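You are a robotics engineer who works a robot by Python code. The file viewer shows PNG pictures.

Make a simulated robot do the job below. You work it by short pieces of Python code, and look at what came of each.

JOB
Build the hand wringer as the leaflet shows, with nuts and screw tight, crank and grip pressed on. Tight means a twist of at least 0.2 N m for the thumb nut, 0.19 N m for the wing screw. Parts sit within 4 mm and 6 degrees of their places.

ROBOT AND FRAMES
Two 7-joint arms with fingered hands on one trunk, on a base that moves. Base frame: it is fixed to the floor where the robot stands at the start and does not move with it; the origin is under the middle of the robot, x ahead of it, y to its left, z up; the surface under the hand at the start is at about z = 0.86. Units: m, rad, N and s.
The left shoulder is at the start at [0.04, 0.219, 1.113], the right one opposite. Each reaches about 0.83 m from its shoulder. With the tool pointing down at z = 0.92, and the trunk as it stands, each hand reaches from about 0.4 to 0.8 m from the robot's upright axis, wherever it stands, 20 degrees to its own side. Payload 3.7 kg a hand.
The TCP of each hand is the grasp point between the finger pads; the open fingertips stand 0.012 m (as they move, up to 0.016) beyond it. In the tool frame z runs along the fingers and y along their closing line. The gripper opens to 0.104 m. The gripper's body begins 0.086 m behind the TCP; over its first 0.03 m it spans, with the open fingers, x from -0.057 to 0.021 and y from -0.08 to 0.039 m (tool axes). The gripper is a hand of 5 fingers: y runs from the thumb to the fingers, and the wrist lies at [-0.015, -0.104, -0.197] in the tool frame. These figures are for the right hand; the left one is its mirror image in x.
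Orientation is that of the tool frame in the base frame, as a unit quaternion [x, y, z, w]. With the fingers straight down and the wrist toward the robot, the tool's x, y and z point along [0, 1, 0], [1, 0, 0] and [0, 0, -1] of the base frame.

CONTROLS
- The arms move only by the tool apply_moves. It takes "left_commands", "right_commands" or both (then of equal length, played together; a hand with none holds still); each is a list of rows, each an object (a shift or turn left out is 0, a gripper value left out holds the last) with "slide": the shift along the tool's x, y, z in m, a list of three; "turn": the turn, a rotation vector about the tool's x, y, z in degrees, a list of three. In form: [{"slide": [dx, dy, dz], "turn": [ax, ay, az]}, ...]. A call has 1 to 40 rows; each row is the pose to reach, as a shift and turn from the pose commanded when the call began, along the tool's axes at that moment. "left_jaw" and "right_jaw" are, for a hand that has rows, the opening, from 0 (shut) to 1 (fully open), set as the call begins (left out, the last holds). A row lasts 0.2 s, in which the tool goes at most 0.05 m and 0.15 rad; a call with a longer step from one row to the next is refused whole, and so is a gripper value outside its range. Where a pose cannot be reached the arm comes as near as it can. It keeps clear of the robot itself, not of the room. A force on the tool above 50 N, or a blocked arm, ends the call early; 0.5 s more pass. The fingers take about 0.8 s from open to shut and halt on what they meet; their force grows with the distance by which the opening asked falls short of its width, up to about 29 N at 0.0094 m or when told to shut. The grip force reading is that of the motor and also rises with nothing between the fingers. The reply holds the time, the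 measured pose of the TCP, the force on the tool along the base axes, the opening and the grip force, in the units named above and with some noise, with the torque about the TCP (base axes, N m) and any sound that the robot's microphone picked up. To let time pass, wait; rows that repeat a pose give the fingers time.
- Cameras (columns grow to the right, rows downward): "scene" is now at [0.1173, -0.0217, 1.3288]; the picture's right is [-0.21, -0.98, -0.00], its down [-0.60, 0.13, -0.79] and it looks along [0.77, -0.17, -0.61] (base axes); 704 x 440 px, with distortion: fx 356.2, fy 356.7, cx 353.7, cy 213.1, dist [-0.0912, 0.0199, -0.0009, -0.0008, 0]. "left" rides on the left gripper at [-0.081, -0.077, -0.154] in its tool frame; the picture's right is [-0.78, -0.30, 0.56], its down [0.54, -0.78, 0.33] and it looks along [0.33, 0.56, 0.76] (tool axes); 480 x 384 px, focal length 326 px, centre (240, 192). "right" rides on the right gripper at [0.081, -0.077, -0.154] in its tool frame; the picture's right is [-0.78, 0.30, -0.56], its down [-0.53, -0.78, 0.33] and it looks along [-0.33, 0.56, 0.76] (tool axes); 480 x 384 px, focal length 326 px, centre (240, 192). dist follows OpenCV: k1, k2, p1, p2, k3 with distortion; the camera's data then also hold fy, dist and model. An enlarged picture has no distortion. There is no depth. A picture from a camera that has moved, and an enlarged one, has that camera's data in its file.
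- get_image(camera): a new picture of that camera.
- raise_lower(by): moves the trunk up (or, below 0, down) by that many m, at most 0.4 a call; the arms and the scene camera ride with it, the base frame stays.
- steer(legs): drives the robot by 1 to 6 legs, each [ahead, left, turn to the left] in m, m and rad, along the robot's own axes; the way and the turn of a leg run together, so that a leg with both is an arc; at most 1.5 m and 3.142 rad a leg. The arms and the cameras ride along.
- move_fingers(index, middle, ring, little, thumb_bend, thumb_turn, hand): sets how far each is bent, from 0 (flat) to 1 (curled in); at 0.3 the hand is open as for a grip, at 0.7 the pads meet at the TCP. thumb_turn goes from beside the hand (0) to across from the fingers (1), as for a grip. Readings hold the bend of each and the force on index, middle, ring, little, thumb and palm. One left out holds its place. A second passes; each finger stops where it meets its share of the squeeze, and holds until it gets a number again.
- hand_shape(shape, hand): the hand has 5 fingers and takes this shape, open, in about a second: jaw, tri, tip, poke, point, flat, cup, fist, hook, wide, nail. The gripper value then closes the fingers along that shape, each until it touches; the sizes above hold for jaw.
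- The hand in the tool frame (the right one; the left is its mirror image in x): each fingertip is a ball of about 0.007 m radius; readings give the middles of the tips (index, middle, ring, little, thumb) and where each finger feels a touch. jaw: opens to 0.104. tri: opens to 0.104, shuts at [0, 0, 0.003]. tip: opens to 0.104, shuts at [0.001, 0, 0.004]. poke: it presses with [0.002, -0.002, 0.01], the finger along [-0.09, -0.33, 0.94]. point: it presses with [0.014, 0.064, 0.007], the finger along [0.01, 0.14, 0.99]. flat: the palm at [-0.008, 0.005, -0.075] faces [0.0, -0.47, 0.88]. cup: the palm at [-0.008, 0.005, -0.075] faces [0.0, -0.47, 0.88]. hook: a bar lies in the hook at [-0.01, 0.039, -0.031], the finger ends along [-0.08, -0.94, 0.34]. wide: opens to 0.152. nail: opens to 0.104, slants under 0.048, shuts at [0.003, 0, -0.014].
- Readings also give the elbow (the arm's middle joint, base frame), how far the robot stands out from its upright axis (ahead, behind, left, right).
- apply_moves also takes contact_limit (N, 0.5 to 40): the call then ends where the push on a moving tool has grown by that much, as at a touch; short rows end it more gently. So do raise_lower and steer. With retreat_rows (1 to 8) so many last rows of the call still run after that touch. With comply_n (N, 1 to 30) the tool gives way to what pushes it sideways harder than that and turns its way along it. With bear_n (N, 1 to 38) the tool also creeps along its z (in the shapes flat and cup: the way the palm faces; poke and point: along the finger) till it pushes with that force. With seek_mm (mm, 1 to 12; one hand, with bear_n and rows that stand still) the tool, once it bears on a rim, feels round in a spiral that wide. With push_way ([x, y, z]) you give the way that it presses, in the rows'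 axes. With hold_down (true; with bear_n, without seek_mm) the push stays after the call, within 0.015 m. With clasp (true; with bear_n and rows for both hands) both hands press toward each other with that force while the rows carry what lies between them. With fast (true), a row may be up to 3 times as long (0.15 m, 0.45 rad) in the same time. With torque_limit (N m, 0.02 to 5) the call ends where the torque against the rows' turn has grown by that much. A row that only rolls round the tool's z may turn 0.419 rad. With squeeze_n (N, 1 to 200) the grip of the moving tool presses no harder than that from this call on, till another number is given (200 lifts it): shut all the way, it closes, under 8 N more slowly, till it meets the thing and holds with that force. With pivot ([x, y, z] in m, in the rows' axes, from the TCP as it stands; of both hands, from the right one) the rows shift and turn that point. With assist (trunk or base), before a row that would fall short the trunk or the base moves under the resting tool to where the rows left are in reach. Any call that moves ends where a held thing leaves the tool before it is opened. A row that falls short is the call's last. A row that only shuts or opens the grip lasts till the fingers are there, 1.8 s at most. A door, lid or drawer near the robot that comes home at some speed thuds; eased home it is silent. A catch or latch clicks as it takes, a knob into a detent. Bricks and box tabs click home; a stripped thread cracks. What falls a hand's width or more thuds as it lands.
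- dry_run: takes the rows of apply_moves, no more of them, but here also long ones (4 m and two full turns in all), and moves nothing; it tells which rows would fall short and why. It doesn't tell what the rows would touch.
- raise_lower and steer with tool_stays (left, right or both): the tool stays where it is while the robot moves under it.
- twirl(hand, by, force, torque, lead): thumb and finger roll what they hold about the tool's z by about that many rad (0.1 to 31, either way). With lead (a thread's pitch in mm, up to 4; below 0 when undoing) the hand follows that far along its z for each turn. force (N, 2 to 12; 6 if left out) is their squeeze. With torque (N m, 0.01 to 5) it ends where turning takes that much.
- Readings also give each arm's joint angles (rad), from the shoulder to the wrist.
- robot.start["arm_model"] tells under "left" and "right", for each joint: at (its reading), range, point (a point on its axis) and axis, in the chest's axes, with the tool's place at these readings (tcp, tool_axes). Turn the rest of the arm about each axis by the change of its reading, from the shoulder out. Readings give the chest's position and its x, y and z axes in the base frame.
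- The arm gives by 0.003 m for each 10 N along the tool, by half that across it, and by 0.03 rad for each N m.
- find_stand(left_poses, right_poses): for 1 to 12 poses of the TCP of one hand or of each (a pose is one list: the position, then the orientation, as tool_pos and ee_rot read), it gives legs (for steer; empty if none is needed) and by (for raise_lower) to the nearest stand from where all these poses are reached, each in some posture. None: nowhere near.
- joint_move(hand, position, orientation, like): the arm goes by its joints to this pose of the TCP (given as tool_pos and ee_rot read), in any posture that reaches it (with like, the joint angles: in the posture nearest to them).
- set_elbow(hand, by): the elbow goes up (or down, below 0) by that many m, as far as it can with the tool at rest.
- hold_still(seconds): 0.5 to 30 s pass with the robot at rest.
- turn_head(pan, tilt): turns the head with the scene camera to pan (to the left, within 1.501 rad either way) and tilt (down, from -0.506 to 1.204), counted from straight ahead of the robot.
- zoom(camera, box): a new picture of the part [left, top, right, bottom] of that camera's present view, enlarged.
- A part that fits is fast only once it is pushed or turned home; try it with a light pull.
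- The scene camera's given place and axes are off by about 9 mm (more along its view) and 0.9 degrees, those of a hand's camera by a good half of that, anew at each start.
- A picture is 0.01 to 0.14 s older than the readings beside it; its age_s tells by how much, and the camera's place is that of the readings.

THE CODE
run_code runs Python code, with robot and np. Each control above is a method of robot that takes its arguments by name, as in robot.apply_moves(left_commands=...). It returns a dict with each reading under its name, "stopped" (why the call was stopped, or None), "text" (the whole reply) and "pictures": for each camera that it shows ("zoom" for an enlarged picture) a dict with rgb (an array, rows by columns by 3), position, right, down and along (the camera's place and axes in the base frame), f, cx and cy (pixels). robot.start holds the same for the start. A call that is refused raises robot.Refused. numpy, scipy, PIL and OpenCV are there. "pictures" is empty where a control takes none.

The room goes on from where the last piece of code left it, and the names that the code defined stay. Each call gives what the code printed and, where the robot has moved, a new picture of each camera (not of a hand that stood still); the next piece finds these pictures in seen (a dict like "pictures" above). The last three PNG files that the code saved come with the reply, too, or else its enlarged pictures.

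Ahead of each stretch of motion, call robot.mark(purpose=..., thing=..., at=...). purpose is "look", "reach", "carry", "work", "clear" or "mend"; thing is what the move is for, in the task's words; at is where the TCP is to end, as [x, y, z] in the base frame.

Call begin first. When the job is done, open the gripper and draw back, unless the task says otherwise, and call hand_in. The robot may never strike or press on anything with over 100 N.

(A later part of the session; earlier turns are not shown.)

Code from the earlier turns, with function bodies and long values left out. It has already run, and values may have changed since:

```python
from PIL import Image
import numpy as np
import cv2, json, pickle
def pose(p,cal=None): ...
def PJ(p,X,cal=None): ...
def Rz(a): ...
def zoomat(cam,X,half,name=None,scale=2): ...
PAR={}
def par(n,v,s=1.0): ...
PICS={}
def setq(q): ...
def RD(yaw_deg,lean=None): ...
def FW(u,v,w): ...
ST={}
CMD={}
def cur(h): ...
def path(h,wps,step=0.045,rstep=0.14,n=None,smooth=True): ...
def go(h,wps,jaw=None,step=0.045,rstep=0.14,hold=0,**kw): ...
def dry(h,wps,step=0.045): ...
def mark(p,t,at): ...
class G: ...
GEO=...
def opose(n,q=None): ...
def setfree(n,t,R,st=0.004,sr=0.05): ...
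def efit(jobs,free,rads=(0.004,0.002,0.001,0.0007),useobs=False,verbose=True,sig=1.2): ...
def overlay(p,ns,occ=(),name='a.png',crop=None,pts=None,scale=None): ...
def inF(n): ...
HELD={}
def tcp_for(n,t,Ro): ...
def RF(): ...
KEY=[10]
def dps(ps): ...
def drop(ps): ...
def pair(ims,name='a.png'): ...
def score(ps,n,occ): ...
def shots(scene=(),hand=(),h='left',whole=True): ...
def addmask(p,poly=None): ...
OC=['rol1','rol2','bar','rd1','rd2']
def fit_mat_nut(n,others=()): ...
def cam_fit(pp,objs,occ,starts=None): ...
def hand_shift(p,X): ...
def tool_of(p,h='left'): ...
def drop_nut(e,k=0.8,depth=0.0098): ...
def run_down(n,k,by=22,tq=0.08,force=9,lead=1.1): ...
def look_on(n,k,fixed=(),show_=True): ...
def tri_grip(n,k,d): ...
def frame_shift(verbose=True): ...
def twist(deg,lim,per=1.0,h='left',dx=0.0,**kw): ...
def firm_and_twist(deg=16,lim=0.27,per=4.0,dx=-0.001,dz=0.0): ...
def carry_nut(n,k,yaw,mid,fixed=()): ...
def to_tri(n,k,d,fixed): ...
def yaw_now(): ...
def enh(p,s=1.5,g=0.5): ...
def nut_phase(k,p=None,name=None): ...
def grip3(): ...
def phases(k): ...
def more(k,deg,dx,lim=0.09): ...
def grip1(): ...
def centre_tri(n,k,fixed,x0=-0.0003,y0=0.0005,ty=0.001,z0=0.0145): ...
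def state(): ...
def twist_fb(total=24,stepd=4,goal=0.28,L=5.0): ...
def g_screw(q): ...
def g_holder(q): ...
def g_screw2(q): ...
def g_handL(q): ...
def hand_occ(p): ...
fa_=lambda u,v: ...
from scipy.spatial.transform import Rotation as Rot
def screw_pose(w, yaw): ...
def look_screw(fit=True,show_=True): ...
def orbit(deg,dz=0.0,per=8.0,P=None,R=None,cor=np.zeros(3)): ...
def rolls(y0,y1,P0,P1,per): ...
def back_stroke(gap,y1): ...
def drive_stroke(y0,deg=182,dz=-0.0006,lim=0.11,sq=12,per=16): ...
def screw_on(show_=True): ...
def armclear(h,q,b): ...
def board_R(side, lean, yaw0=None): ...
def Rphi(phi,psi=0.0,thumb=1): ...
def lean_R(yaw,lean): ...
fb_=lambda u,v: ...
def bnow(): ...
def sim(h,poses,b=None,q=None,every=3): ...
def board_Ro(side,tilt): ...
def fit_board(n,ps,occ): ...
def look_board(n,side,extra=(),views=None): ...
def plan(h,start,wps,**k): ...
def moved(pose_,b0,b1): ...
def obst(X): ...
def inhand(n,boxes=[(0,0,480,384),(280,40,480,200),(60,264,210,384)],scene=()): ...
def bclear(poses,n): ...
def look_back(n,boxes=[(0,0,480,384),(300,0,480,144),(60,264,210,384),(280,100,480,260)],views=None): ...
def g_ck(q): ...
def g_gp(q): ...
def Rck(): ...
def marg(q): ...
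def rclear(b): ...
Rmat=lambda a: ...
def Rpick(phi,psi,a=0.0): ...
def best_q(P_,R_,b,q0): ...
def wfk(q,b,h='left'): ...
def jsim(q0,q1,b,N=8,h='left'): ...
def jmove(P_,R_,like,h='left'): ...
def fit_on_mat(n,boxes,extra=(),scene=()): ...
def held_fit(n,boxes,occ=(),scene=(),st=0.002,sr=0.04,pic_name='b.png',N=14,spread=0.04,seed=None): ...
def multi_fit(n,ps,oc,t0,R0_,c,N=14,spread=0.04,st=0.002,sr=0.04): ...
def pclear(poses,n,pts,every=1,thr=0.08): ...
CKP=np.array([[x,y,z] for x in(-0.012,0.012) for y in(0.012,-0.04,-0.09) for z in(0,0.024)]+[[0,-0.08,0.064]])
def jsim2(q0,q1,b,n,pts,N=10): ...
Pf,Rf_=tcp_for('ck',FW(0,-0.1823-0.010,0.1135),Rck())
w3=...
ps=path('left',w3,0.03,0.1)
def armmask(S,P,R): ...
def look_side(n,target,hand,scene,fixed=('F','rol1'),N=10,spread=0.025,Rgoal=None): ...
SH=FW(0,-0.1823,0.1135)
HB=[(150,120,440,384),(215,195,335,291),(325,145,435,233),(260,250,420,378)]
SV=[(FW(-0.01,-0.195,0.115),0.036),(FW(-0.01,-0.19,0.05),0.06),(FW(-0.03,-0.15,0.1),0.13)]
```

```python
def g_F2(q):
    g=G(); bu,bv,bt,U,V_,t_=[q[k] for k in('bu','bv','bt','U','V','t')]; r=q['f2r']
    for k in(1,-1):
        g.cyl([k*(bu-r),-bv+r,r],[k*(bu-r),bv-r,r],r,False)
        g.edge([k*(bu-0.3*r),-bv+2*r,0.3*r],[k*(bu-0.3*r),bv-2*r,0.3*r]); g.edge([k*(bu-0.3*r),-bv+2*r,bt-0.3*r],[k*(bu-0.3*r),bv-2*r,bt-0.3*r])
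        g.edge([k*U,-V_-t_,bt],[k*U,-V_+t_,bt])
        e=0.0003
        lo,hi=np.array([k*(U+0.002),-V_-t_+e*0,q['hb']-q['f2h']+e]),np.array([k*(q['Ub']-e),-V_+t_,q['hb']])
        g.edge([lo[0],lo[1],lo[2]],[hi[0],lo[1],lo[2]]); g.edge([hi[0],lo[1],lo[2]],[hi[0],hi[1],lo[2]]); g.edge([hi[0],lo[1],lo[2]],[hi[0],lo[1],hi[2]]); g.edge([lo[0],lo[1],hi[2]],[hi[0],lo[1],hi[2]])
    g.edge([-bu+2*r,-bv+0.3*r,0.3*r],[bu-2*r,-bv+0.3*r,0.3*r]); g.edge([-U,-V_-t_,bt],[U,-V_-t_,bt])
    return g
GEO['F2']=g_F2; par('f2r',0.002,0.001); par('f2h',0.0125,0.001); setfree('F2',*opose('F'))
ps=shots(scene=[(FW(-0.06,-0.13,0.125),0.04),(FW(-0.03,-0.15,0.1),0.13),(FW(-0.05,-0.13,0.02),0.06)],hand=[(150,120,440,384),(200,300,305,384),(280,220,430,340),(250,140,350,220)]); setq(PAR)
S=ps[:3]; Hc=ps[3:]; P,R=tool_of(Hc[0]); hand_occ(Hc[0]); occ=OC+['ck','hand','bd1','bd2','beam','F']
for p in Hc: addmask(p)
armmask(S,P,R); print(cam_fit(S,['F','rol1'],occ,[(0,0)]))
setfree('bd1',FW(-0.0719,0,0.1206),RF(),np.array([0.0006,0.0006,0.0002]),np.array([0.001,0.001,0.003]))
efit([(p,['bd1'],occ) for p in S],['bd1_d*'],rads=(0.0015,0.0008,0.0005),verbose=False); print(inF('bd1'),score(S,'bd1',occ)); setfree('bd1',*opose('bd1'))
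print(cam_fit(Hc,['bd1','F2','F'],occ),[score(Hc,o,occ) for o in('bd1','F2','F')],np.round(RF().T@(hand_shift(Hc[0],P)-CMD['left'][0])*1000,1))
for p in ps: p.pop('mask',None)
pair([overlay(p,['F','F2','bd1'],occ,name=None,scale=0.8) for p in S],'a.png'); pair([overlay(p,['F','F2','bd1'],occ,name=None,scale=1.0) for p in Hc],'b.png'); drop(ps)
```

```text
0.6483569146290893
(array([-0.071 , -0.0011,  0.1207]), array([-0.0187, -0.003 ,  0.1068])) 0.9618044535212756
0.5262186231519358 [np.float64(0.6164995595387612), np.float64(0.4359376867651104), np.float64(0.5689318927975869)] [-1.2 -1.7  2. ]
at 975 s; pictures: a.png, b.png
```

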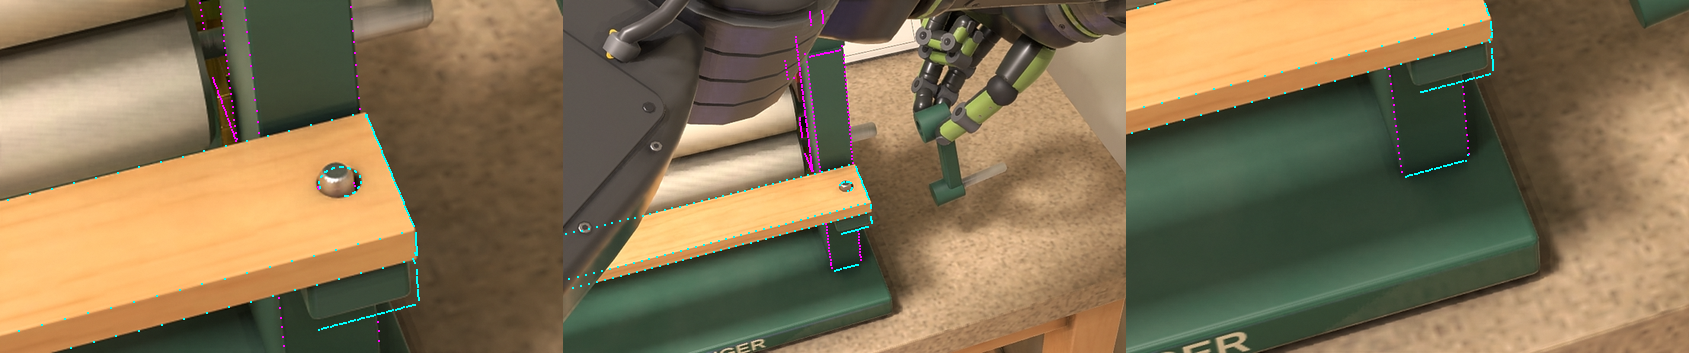

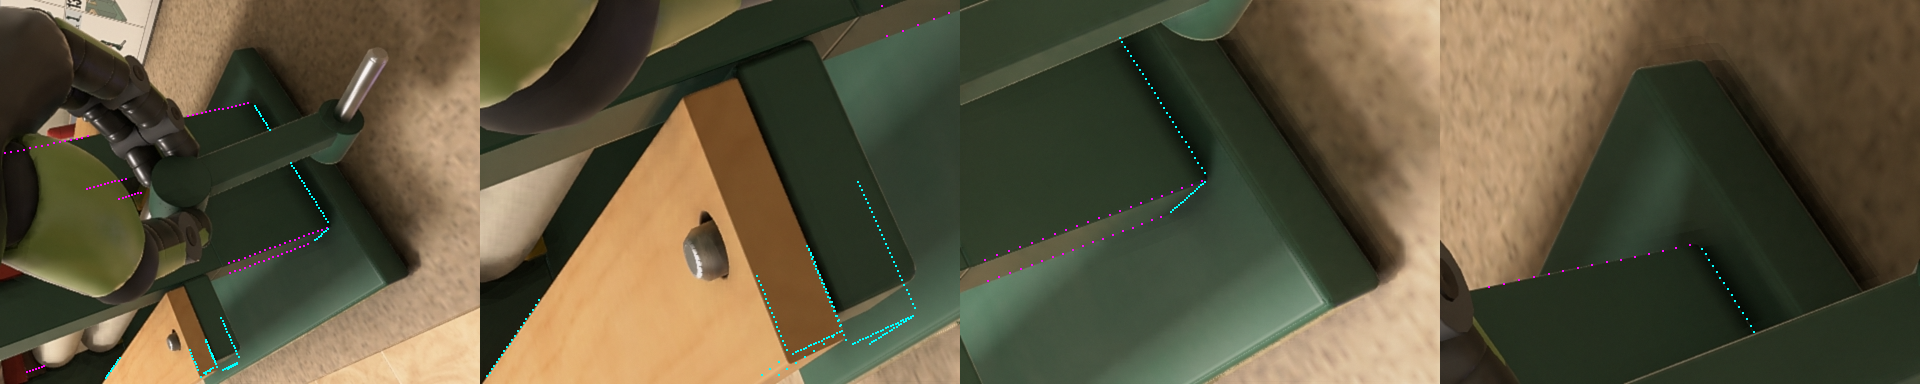

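```python
PAR['Ub']=PAR['Ub']-0.0038; print(PAR['Ub'])
def g_F2(q):
    g=G(); bu,bv,bt,U,V_,t_=[q[k] for k in('bu','bv','bt','U','V','t')]
    for k in(1,-1):
        g.edge([k*U,-V_-t_,bt],[k*U,-V_+t_,bt])
        lo,hi=np.array([k*(U+0.002),-V_-t_,q['hb']-0.0122]),np.array([k*q['Ub'],-V_+t_,q['hb']])
        g.edge([lo[0],lo[1],lo[2]],[hi[0],lo[1],lo[2]]); g.edge([hi[0],lo[1],lo[2]],[hi[0],lo[1],hi[2]])
    g.edge([-U,-V_-t_,bt],[U,-V_-t_,bt]); g.edge([bu-0.0003,-bv+0.004,bt-0.0003],[bu-0.0003,0,bt-0.0003]); g.edge([-bu+0.0003,-bv+0.004,bt-0.0003],[-bu+0.0003,0,bt-0.0003])
    return g
GEO['F2']=g_F2
t,Ro=opose('ck'); P,Rc=CMD['left']; Pm,_=cur('left'); dR=Rck()@Ro.T; off=dR@(Pm-t)+(P-Pm)
wps=[(FW(-0.008,-0.1823-0.014,0.117)+off,dR@Rc),(FW(0,-0.1823-0.006,0.1135)+off,dR@Rc)]
q=sim('left',path('left',wps,0.012,0.05),every=2); dry('left',wps)
mark('carry','crank',wps[-1][0])
r=go('left',wps,step=0.009,rstep=0.04,hold=1); state()
e,rot=look_side('ck',SH,HB,SV,fixed=('F','rol1','F2','bd1'))
```

```text
0.0892
1 [ 0.52 -0.74  0.99] [ 1.59 -0.03 -2.11  0.64  1.28 -1.76  0.98] 0.000 [ 0.34 -0.59  1.23] {'frame': 0.088, 'wall': 0.023}
3 [ 0.53 -0.73  0.98] [ 1.53 -0.09 -2.15  0.46  1.26 -1.74  0.83] 0.000 [ 0.33 -0.6   1.21] {'frame': 0.084, 'wall': 0.028}
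4 [ 0.54 -0.73  0.98] [ 1.53 -0.08 -2.15  0.46  1.26 -1.72  0.82] 0.000 [ 0.33 -0.6   1.2 ] {'frame': 0.077, 'wall': 0.034}
every row is in reach
left fingertips at the last pose, as now bent (base frame): [[0.55, -0.731, 0.968], [0.552, -0.721, 0.98], [0.539, -0.762, 1.04], [0.54, -0.758, 1.052], [0.521, -0.724, 0.979]]
t 977.2 stopped: None
left P [ 0.5363 -0.7281  0.9805] F [0.3, 0.0, -1.7] M [-0.01, 0.02, -0.01] w 0.0165 g 18.0 ff [9.5, 8.3, 0.1, 0.1, 15.8, 0.1] q [ 1.49 -0.06 -1.99  0.46  1.08 -1.76  0.81]
   err mm [-0.2 -2.2  1.7] deg [ 0.36 -0.42 -0.09] elbow [0.3323, -0.5907, 1.1981]
  * left_touch: [[-0.0078, 0.0107, 0.0022], [0.0069, 0.01, 0.0069], -, -, [-0.0006, -0.0127, 0.0034]]
  * left joints allow a turn about the tool's z of: [1.047, 0.0]
T -0.01 g 18.0 ff [9.5, 8.3, 15.8] tips [[-8.0, 15.7], [7.9, 13.7], [-0.4, -15.6]] F [-1.2  0.5  1.1]
scores part 0.66 (scene 0.39) hand-cam 0.43 scene-cam 0.42 mouth uvw mm [ 1.  -7.8 -0.3] rot uvw [-0.4  -0.39  0.67] fit-cmd [ 1.3 -1.6  1.6]
in-hand change [-1.3 -0.6  1.1] [-0.71  0.72  0.07] tips on part [[15.6, -8.3, 19.7], [15.9, 4.5, 10.1], [-14.2, 2.4, 13.9]]
at 977 s; pictures: scene, left, a.png, b.png
```

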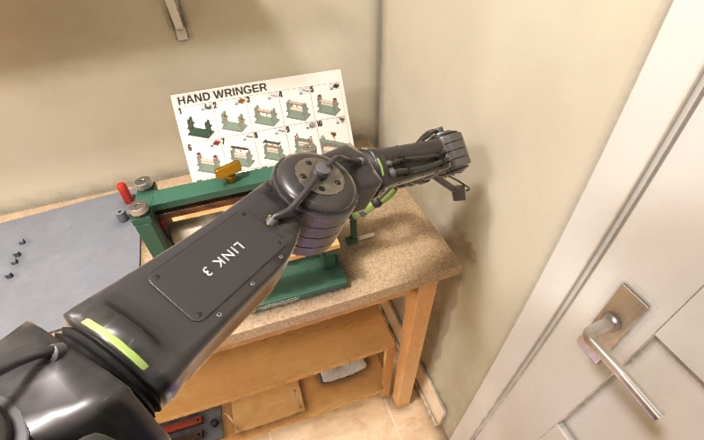

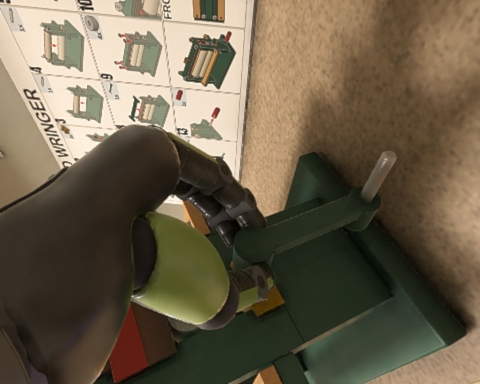

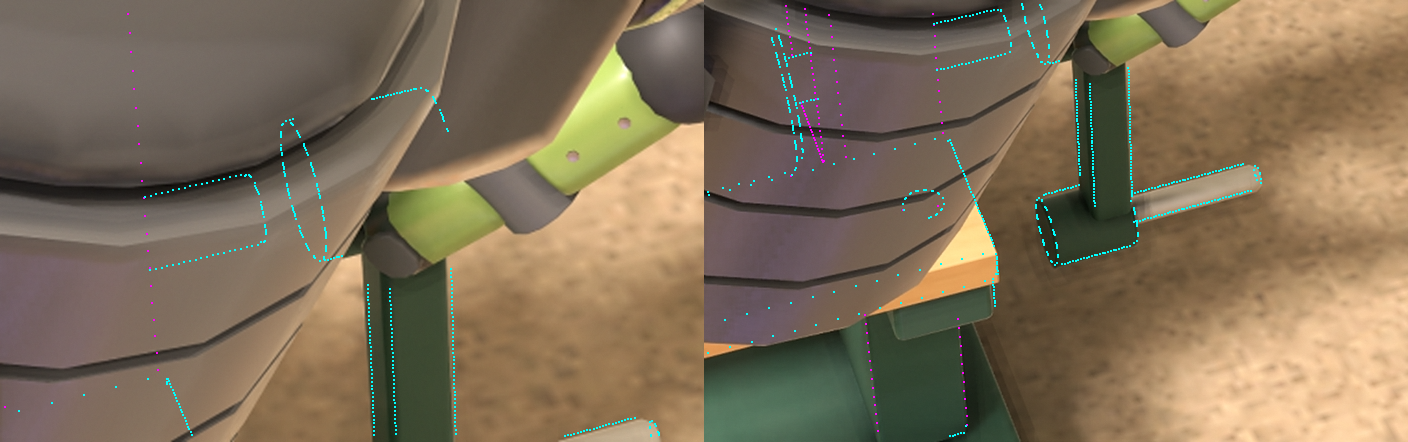

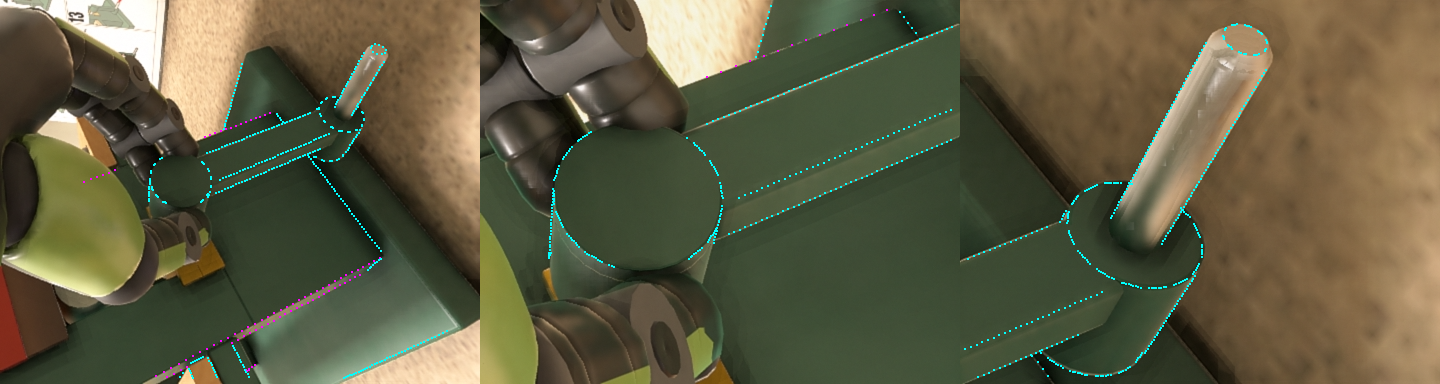

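```python
print({k:np.round(inF(k)[0],4).tolist() for k in('br1','br2','bn1','bn2','rd1','rd2','rol1','rol2')})
def armmask(S,P,R):
    c,Pw=armclear('left',np.array(ST['left_joint angles']),bnow())
    for p in S:
        m=np.zeros(p['rgb'].shape[:2],np.uint8); o,Rc=pose(p)
        segs=[(Pw[1],Pw[3],0.066),(Pw[3],Pw[3],0.082),(Pw[3],Pw[5],0.055),(Pw[5],Pw[6],0.05),(Pw[6],P+R@np.array([0.012,-0.01,-0.09]),0.045)]
        for a_,b_,rad in segs:
            for f in np.linspace(0,1,14):
                X=a_+(b_-a_)*f; dep=(X-o)@Rc[:,2]
                if dep>0.05:
                    uv=PJ(p,X)[0]/p['scale']
                    if np.abs(uv).max()<1e5: cv2.circle(m,(int(uv[0]),int(uv[1])),int(rad*p['f']/dep),1,-1)
        p['mask']=m>0
RS=[k for k in('br1','br2','bn1','bn2','rd1','rd2') if inF(k)[0][1]<0]; print(RS)
ps=shots(scene=[(FW(-0.01,-0.19,0.05),0.045),(FW(-0.05,-0.13,0.04),0.06),(FW(-0.06,0.1,0.2),0.08)],hand=[(100,120,430,384),(220,250,320,330),(90,290,210,384),(260,140,380,236),(330,230,480,384)]); setq(PAR)
S=ps[:3]; Hc=ps[3:]; P,R=tool_of(Hc[0]); hand_occ(Hc[0]); occ=OC+['ck','hand','bd1','bd2','beam','F']+RS
for p in Hc: addmask(p)
armmask(S,P,R); print(cam_fit(S,['F','F2','beam'],occ),np.round(RF().T@(hand_shift(S[0],SH)-SH)*1000,1))
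print(cam_fit(Hc,['F','F2','bd1','rol2']+RS,occ),[round(score(Hc,o,occ),2) for o in['bd1','F2','F']+RS],np.round(RF().T@(hand_shift(Hc[0],P)-CMD['left'][0])*1000,1))
for p in ps: p.pop('mask',None)
pair([overlay(p,['F','F2','ck','beam'],occ,name=None,scale=0.8) for p in S],'a.png'); pair([overlay(p,['F','F2','bd1','rol2','ck']+RS,[o for o in occ if o!='hand'],name=None,scale=1.0) for p in Hc[1:]],'b.png'); drop(ps)
```

```text
{'br1': [0.0, -0.1399, 0.095], 'br2': [-0.0, 0.1399, 0.095], 'bn1': [-0.0, 0.1404, 0.1731], 'bn2': [0.0002, -0.1397, 0.1723], 'rd1': [0.0003, 0.1399, 0.1903], 'rd2': [-0.0002, -0.1394, 0.1904], 'rol1': [-0.0006, -0.0001, 0.1135], 'rol2': [0.0007, 0.0007, 0.1583]}
['br1', 'bn2', 'rd2']
0.7247870448184183 [ 2.1  0.6 -0.1]
0.7593148567068295 [np.float64(0.7), np.float64(0.66), np.float64(0.86), np.float64(0.43), 0.0, np.float64(0.63)] [ 1.3 -1.6  1.5]
at 977 s; pictures: a.png, b.png
```

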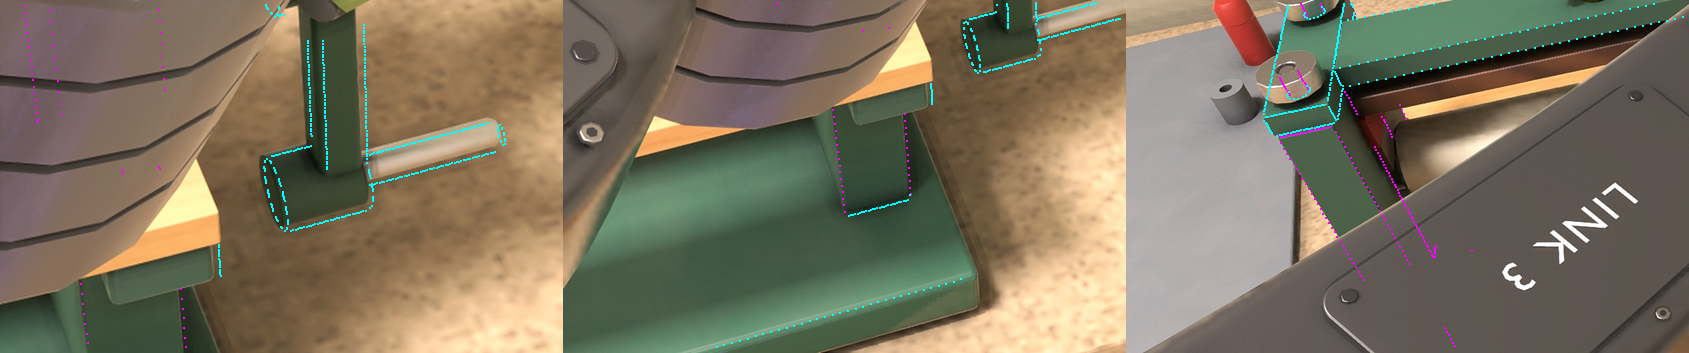

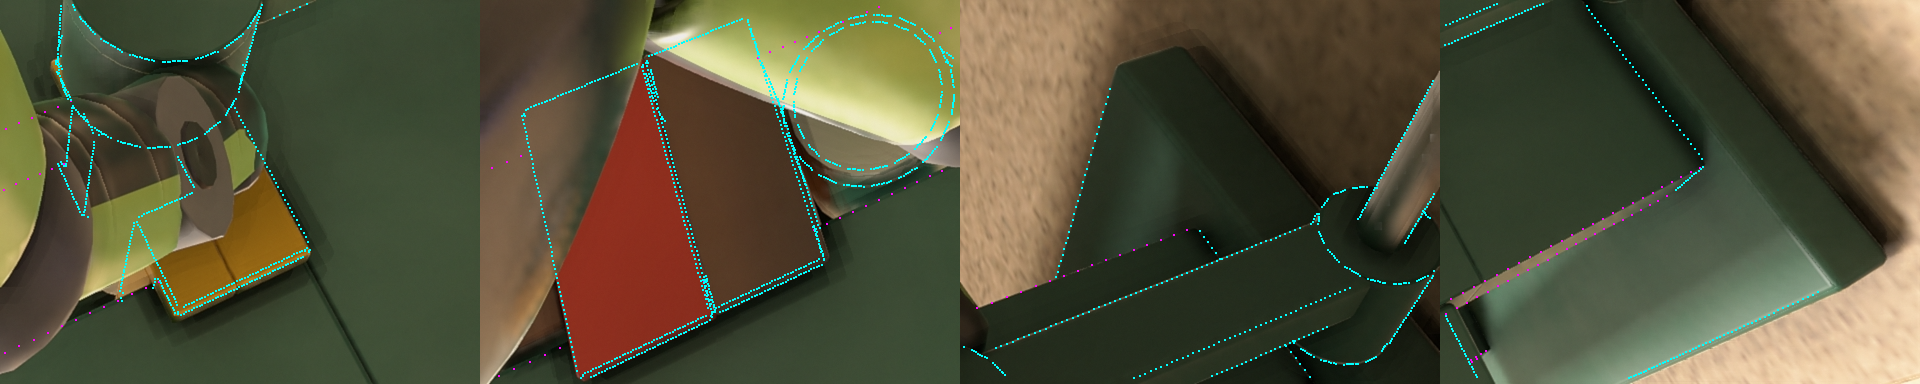

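```python
def look_side(n,target,hand,scene,fh,fs,N=10,spread=0.02,Rgoal=None,nS=2):
    ps=shots(scene=scene,hand=hand); setq(PAR)
    S=[p for p in ps if p['cam']=='scene']; Hc=[p for p in ps if p['cam']=='left']
    P,R=tool_of(Hc[0]); hand_occ(Hc[0]); setfree(n,P+R@HELD[n][0],R@HELD[n][1]); occ=list(dict.fromkeys(OC+[n,'hand','bd1','bd2','beam','F']+list(fh)))
    for p in Hc: addmask(p)
    armmask(S,P,R)
    s1=cam_fit(Hc,list(fh),occ); s0=cam_fit(S,list(fs),occ)
    Pv=hand_shift(Hc[0],P); setfree('hand',Pv,R); oc2=['hand','F','bd1']+[f for f in fh if f in('rol1','ck') and f!=n]; Rgoal=Rck() if Rgoal is None else Rgoal; old=HELD[n]
    def rep(tag,sb):
        t,Ro=opose(n); e=RF().T@(t-target); rot=np.degrees(RF().T@Rot.from_matrix(Ro@Rgoal.T).as_rotvec()); print(tag,'score %.2f scene %.2f'%(sb,score(S,n,oc2)),'mouth uvw mm',np.round(e*1000,1),'rot uvw',np.round(rot,2)); return e,rot
    rep('hand only',multi_fit(n,Hc,oc2,Pv+R@HELD[n][0],R@HELD[n][1],Pv+R[:,2]*0.004,N,spread))
    e,rot=rep('both     ',multi_fit(n,ps,oc2,*opose(n),Pv+R[:,2]*0.004,6,spread*0.7))
    t,Ro=opose(n); HELD[n]=(R.T@(t-Pv),R.T@Ro)
    print('cams %.2f %.2f'%(s1,s0),'fit-cmd',np.round(RF().T@(Pv-CMD['left'][0])*1000,1),'scene shift',np.round(RF().T@(hand_shift(S[0],target)-target)*1000,1),'tips on part',np.round((np.array(ST['left_fingertips'])[[0,1,4]]-HELD[n][0])@HELD[n][1]*1000,1).tolist())
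    for p in ps: p.pop('mask',None)
    pair([overlay(p,list(fs)+[n],occ,name=None,scale=1.0) for p in S[:nS]],'a.png'); pair([overlay(p,list(dict.fromkeys(list(fh)+[n])),occ,name=None,scale=1.0) for p in Hc[:3]],'b.png')
    drop(ps); return e,rot
FH=['F','F2','bd1','rol2']+RS; FS=['F','F2','beam','bd1','rol1']
HB=[(100,120,430,384),(215,195,335,291),(325,145,435,233),(90,290,210,384),(330,230,480,384)]
SV=[(FW(-0.01,-0.185,0.05),0.045),(FW(-0.02,-0.17,0.11),0.045),(FW(-0.05,-0.13,0.04),0.06),(FW(-0.06,0.1,0.2),0.08)]
e,rot=look_side('ck',SH,HB,SV,FH,FS)
```

```text
hand only score 0.70 scene 0.12 mouth uvw mm [ 0.8 -8.1 -0.2] rot uvw [-0.49 -0.43  0.54]
both      score 0.69 scene 0.12 mouth uvw mm [ 0.8 -8.2 -0.1] rot uvw [-0.43 -0.47  0.54]
cams 0.72 0.73 fit-cmd [ 1.3 -1.7  1.4] scene shift [ 2.1  0.6 -0.2] tips on part [[15.9, -8.7, 19.3], [16.2, 4.2, 9.7], [-14.0, 2.1, 13.6]]
at 977 s; pictures: a.png, b.png
```

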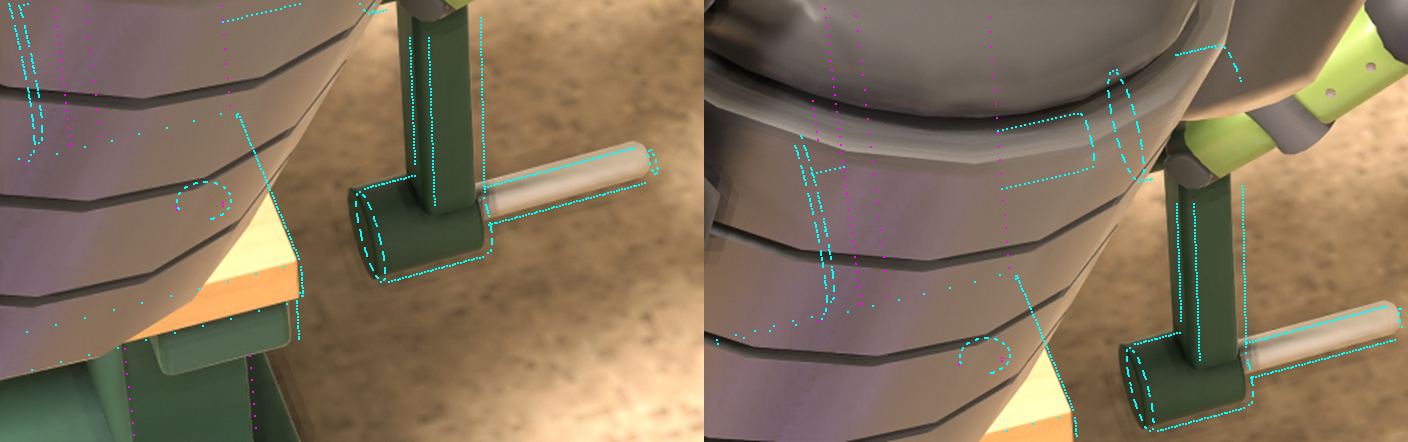

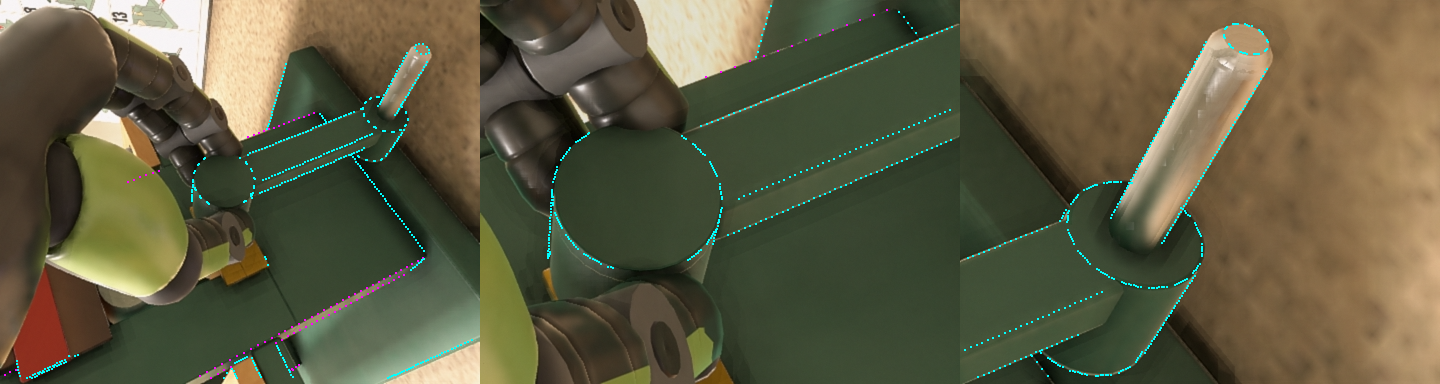

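```python
def look_side(n,target,hand,scene,fh,fs,N=8,spread=0.02,Rgoal=None,nS=2,dims=()):
    ps=shots(scene=scene,hand=hand); setq(PAR)
    S=[p for p in ps if p['cam']=='scene']; Hc=[p for p in ps if p['cam']=='left']
    P,R=tool_of(Hc[0]); hand_occ(Hc[0]); setfree(n,P+R@HELD[n][0],R@HELD[n][1]); occ=list(dict.fromkeys(OC+[n,'hand','bd1','bd2','beam','F']+list(fh)))
    for p in Hc: addmask(p)
    armmask(S,P,R)
    s1=cam_fit(Hc,list(fh),occ); s0=cam_fit(S,list(fs),occ)
    Pv=hand_shift(Hc[0],P); setfree('hand',Pv,R); oc2=['hand','F','bd1']+[f for f in fh if f in('rol1','ck') and f!=n]; Rgoal=Rck() if Rgoal is None else Rgoal; old=HELD[n]
    def rep(tag):
        t,Ro=opose(n); e=RF().T@(t-target); rot=np.degrees(RF().T@Rot.from_matrix(Ro@Rgoal.T).as_rotvec()); print(tag,'hand %.2f scene %.2f'%(score(Hc,n,oc2),score(S,n,oc2)),'mouth uvw mm',np.round(e*1000,1),'rot uvw',np.round(rot,2)); return e,rot
    multi_fit(n,Hc,oc2,Pv+R@HELD[n][0],R@HELD[n][1],Pv+R[:,2]*0.004,N,spread); rep('hand only')
    t0,R0_=opose(n); los=t0-pose(Hc[0])[0]; los/=np.linalg.norm(los); best=None
    for d in np.arange(-3,3.6,0.75)*0.001:
        setfree(n,t0+los*d,R0_,0.002,0.03); efit([(p,[n],oc2) for p in S],[n+'_d0',n+'_d1',n+'_d2'],rads=(0.0008,0.0005),verbose=False); s_=score(S,n,oc2)-20*np.linalg.norm(opose(n)[0]-t0-los*d)
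        if best is None or s_>best[0]: best=(s_,opose(n),d)
    setfree(n,*best[1],0.002,0.03); rep('scene %.1f'%(best[2]*1000))
    jobs=[(p,[n]+list(fh),occ) for p in Hc]+[(p,[n]+list(fs),occ) for p in S]
    efit(jobs,[n+'_d*']+dps(ps)+list(dims),rads=(0.0012,0.0008,0.0005),verbose=False); e,rot=rep('joint    '); Pv=hand_shift(Hc[0],P)
    t,Ro=opose(n); setfree(n,t,Ro); HELD[n]=(R.T@(t-Pv),R.T@Ro)
    print('cams %.2f %.2f'%(s1,s0),'fit-cmd',np.round(RF().T@(Pv-CMD['left'][0])*1000,1),'scene shift',np.round(RF().T@(hand_shift(S[0],target)-target)*1000,1),'tips on part',np.round((np.array(ST['left_fingertips'])[[0,1,4]]-HELD[n][0])@HELD[n][1]*1000,1).tolist(),{k:round(float(PAR[k]),4) for k in dims})
    for p in ps: p.pop('mask',None)
    pair([overlay(p,list(fs)+[n],occ,name=None,scale=1.0) for p in S[:nS]],'a.png'); pair([overlay(p,list(dict.fromkeys(list(fh)+[n])),occ,name=None,scale=1.0) for p in Hc[:3]],'b.png')
    drop(ps); return e,rot
e,rot=look_side('ck',SH,HB,SV,FH,FS,dims=('kR','kL','kh','kt','kw','kr','kp','kb'))
```

```text
hand only hand 0.70 scene 0.12 mouth uvw mm [ 0.8 -8.1 -0.1] rot uvw [-0.47 -0.44  0.54]
Traceback (most recent call last):
  File "code261", line 24, in <module>
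    e,rot=look_side('ck',SH,HB,SV,FH,FS,dims=('kR','kL','kh','kt','kw','kr','kp','kb'))
          ~~~~~~~~~^^^^^^^^^^^^^^^^^^^^^^^^^^^^^^^^^^^^^^^^^^^^^^^^^^^^^^^^^^^^^^^^^^^^
  File "code261", line 14, in look_side
    setfree(n,t0+los*d,R0_,0.002,0.03); efit([(p,[n],oc2) for p in S],[n+'_d0',n+'_d1',n+'_d2'],rads=(0.0008,0.0005),verbose=False); s_=score(S,n,oc2)-20*np.linalg.norm(opose(n)[0]-t0-los*d)
                                        ~~~~^^^^^^^^^^^^^^^^^^^^^^^^^^^^^^^^^^^^^^^^^^^^^^^^^^^^^^^^^^^^^^^^^^^^^^^^^^^^^^^^^^^^^^^
ValueError: need at least one array to concatenate
at 977 s; pictures: 1759_zoom.png, 1760_zoom.png, 1761_zoom.png
```

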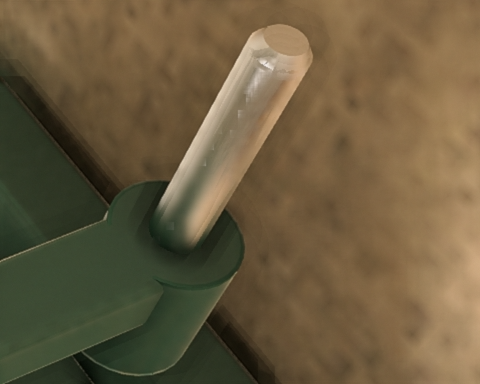

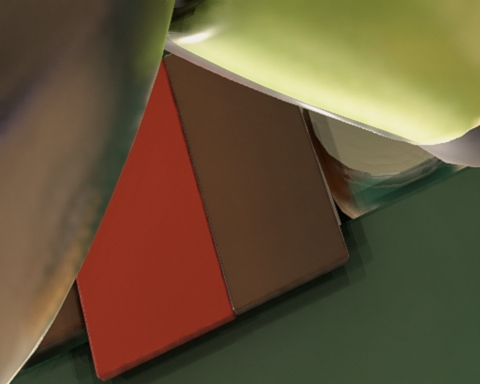

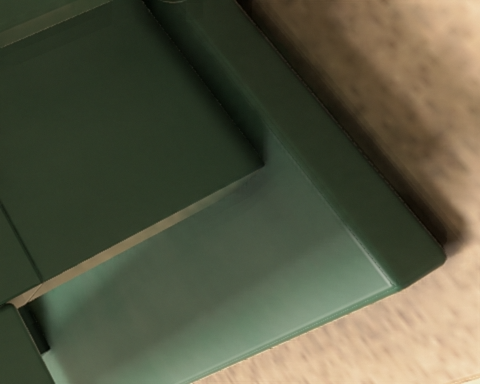

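```python
_efit=efit if '_efit' not in globals() else _efit
def efit(*a,**k):
    try: return _efit(*a,**k)
    except ValueError: return None
for k in [k for k in list(PICS) if k[1:].isdigit() and int(k[1:])>=KEY[0]-1]: drop(PICS[k])
e,rot=look_side('ck',SH,HB,SV,FH,FS,dims=('kR','kL','kh','kt','kw','kr','kp','kb'))
```

```text
hand only hand 0.70 scene 0.12 mouth uvw mm [ 0.8 -8.1 -0.1] rot uvw [-0.46 -0.45  0.53]
scene 1.5 hand 0.48 scene 0.23 mouth uvw mm [ 1.6 -6.4 -0.5] rot uvw [-0.46 -0.45  0.53]
joint     hand 0.77 scene 0.10 mouth uvw mm [ 1.2 -7.1 -0.7] rot uvw [-0.72 -0.28  0.35]
cams 0.72 0.73 fit-cmd [ 1.4 -1.4  1.2] scene shift [ 2.1  0.7 -0.3] tips on part [[15.6, -8.4, 20.0], [15.8, 4.5, 10.4], [-14.3, 2.3, 14.5]] {'kR': 0.0119, 'kL': 0.0799, 'kh': 0.0232, 'kt': 0.064, 'kw': 0.0073, 'kr': 0.01, 'kp': 0.004, 'kb': 0.0136}
at 977 s; pictures: a.png, b.png
```

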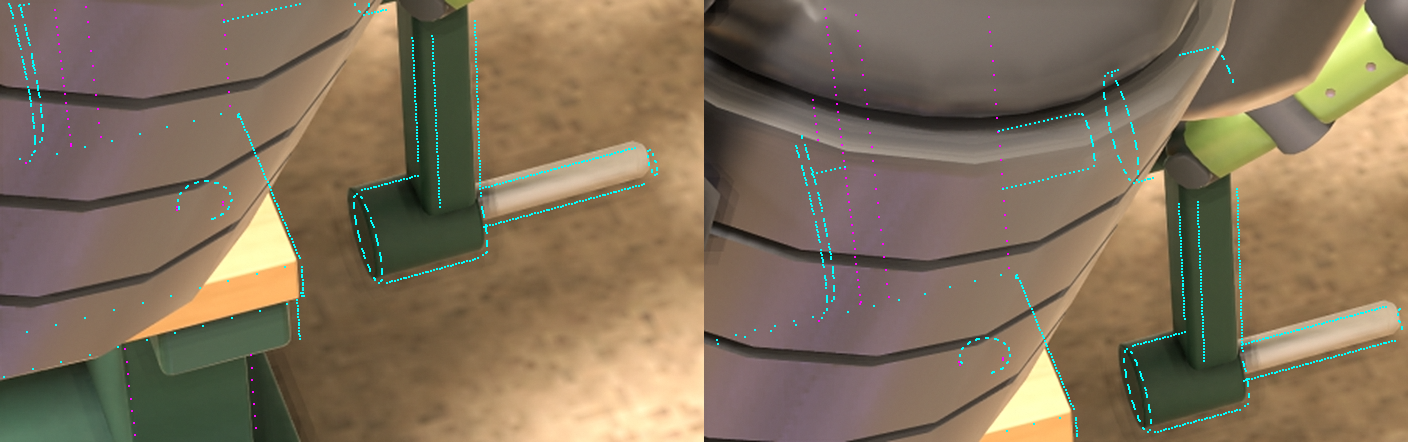

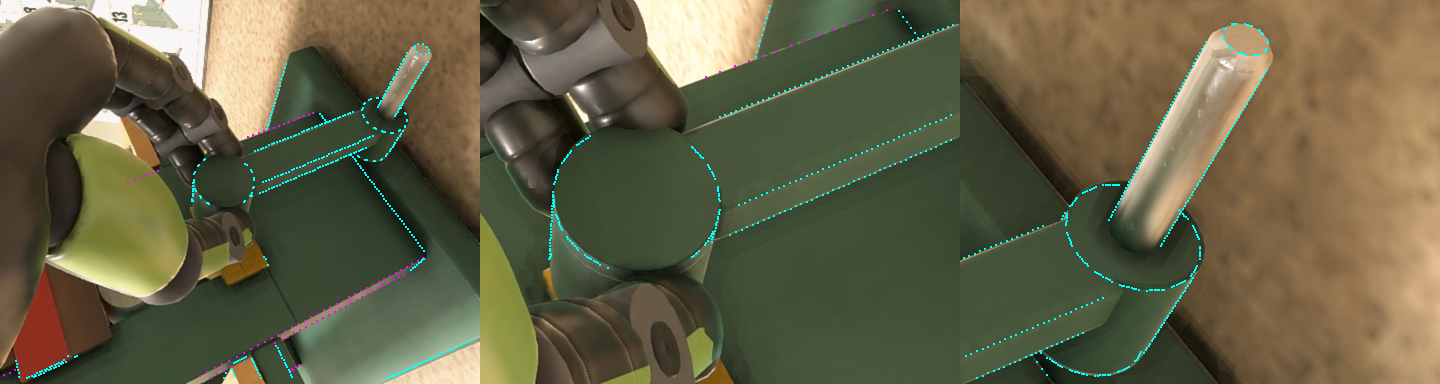

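```python
PAR.update(kR=0.012,kL=0.080,kh=0.0235,kt=0.0636,kw=0.0068,kr=0.010,kp=0.004,kb=0.0121)
def slide_on(n,e,rot,offs,lim,step=0.002,krot=0.7,hold=1,**kw):
    """e, rot: measured errors in frame axes; offs: list of aims of the mouth along v"""
    t,Ro=opose(n); P,Rc=CMD['left']; Pm,_=cur('left'); dR=Rot.from_rotvec(-krot*RF()@np.radians(rot)).as_matrix(); off=dR@(Pm-t)+(P-Pm)
    wps=[(t+RF()@(np.array([0,o,0])-e)+off,dR@Rc) for o in offs]
    return go('left',wps,step=step,rstep=0.02,hold=hold,contact_limit=lim,**kw)
mark('work','crank',CMD['left'][0]+RF()@np.array([0,0.027,0]))
r=slide_on('ck',np.array([0.0014,-0.0071,-0.0003]),np.array([-0.5,-0.4,0.45]),[-0.003,0.008],4); state()
e,rot=look_side('ck',SH,HB,SV,FH,FS)
```

```text
t 979.2 stopped: stopped in row 8 (left hand): the force on the tool changed by as much as was asked; the commanded pose now lies on the row's line, as far along as the tool got
left P [ 0.5352 -0.7196  0.9801] F [-0.9, -1.6, -0.7] M [0.05, 0.02, 0.0] w 0.0165 g 17.5 ff [9.8, 8.3, 0.1, 0.0, 16.1, 0.0] q [ 1.51 -0.   -1.98  0.57  1.09 -1.78  0.85]
   err mm [-1.  -8.8  1.1] deg [ 0.16 -0.11  0.13] elbow [0.3452, -0.5842, 1.2045]
  * left_touch: [[-0.007, 0.0115, 0.0022], [0.007, 0.0111, 0.007], -, -, [-0.0005, -0.0115, 0.0024]]
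  * left joints allow a turn about the tool's z of: [1.222, -0.175]
  * stopped in row 8 (left hand): the force on the tool changed by as much as was asked; the commanded pose now lies on the row's line, as far along as the tool got
T 0.00 g 17.5 ff [9.8, 8.3, 16.1] tips [[-8.0, 15.7], [7.9, 13.7], [-0.5, -15.7]] F [-1.7 -0.6 -0.8]
hand only hand 0.71 scene 0.14 mouth uvw mm [-0.4 -1.2 -1.7] rot uvw [-2.04 -0.18  0.43]
scene 0.8 hand 0.53 scene 0.19 mouth uvw mm [-0.1 -0.5 -1.9] rot uvw [-2.04 -0.18  0.43]
joint     hand 0.70 scene 0.13 mouth uvw mm [-0.5 -1.5 -1.4] rot uvw [-1.6  -0.19  0.67]
cams 0.67 0.61 fit-cmd [ 1.2 -0.7 -1. ] scene shift [ 1.7 -0.   0.5] tips on part [[15.2, -8.9, 18.6], [15.6, 4.1, 9.3], [-14.5, 3.5, 15.0]] {}
at 979 s; pictures: scene, left, a.png, b.png
```

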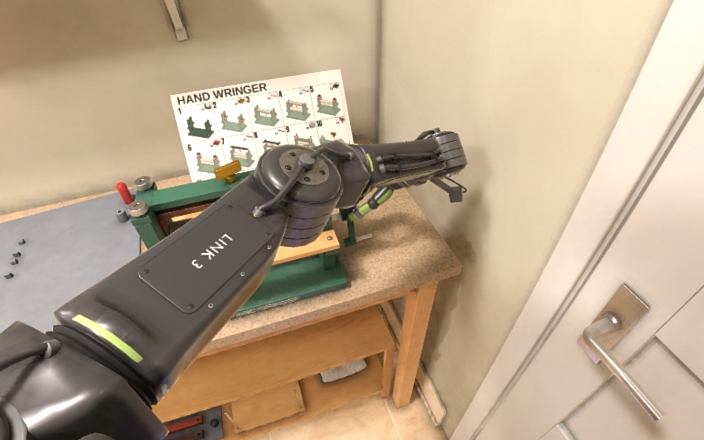

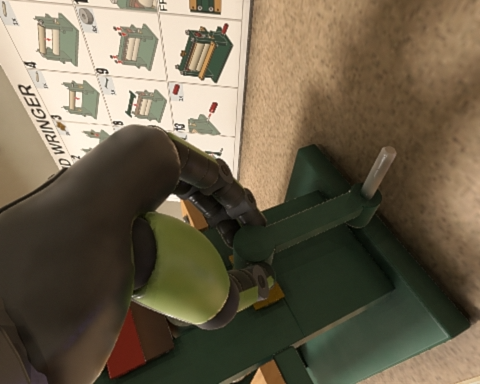

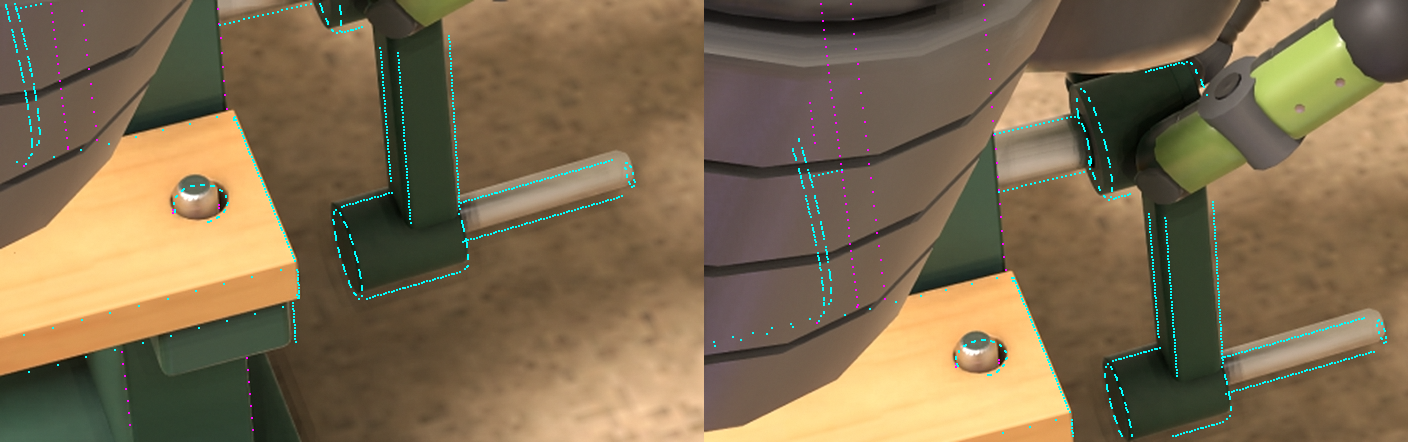

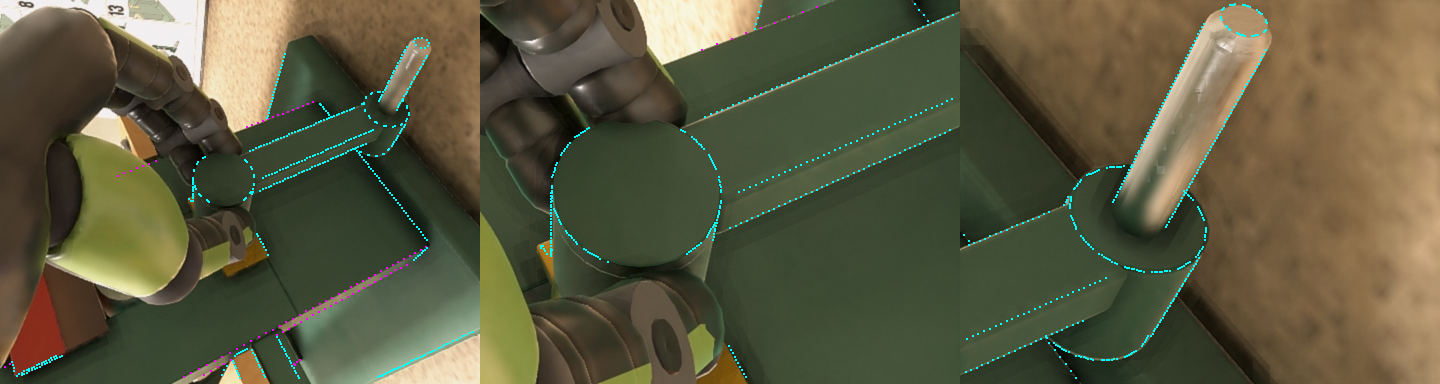

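```python
p=zoomat('scene',SH,0.018); im=Image.fromarray((255*(np.asarray(p['rgb'])/255.)**0.55).astype('uint8')).resize((1408,884),Image.LANCZOS); im.save('a.png'); print(p['f'],p['rgb'].shape)
o,Rc=pose(p); print(RF().T@Rc, RF().T@(SH-o))
```

```text
4950.7 (442, 704, 3)
[[-0.3164 -0.623   0.7154]
 [-0.9484  0.2252 -0.2233]
 [-0.0219 -0.7491 -0.6621]] [ 0.51   -0.1326 -0.4686]
at 979 s; pictures: a.png
```

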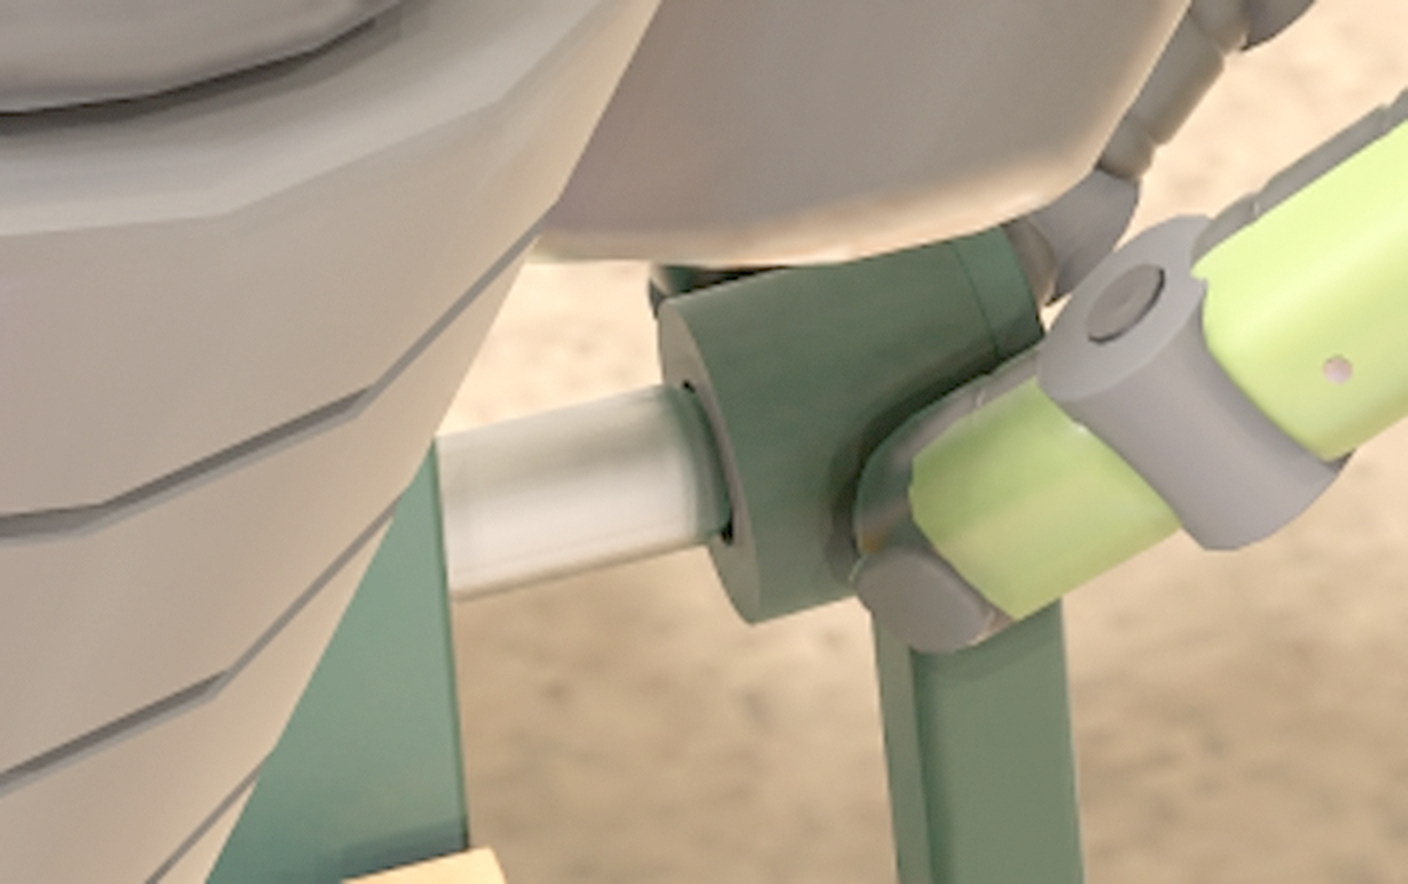

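```python
P0,_=cur('left')
r=slide_on('ck',np.array([0,0.0003,0]),np.array([-1.5,0,0.5]),[0.003,0.022],12,squeeze_n=21); state()
print('moved',np.round(RF().T@(cur('left')[0]-P0)*1000,1))
def close_look(X,half=0.03,name='a.png',g=0.6):
    p=zoomat('scene',X,half); Image.fromarray((255*(np.asarray(p['rgb'])/255.)**g).astype('uint8')).resize((1056,663),Image.LANCZOS).save(name); return p
p=close_look(SH+[0,0,-0.03],0.06)
```

```text
t 981.1 stopped: stopped in row 7 (left hand): the force on the tool changed by as much as was asked; the commanded pose now lies on the row's line, as far along as the tool got
left P [ 0.5352 -0.7169  0.9788] F [-0.9, -5.8, -2.0] M [-0.02, -0.02, 0.03] w 0.0159 g 20.7 ff [11.0, 9.5, 0.0, 0.0, 18.0, 0.1] q [ 1.52  0.03 -1.97  0.64  1.07 -1.8   0.87]
   err mm [ -1.5 -18.9  -1. ] deg [-0.44  0.08 -0.68] elbow [0.3522, -0.5723, 1.2099]
  * left_touch: [[-0.0094, 0.0112, 0.0024], [0.0078, 0.0108, 0.0078], -, -, [-0.003, -0.0108, 0.0026]]
  * left joints allow a turn about the tool's z of: [1.222, -0.175]
  * stopped in row 7 (left hand): the force on the tool changed by as much as was asked; the commanded pose now lies on the row's line, as far along as the tool got
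T 0.03 g 20.7 ff [11.0, 9.5, 18.0] tips [[-9.0, 14.8], [7.9, 13.7], [-0.5, -15.7]] F [-5.3  0.1 -3.3]
moved [-0.2  2.7 -1.3]
at 981 s; pictures: scene, left, a.png
```

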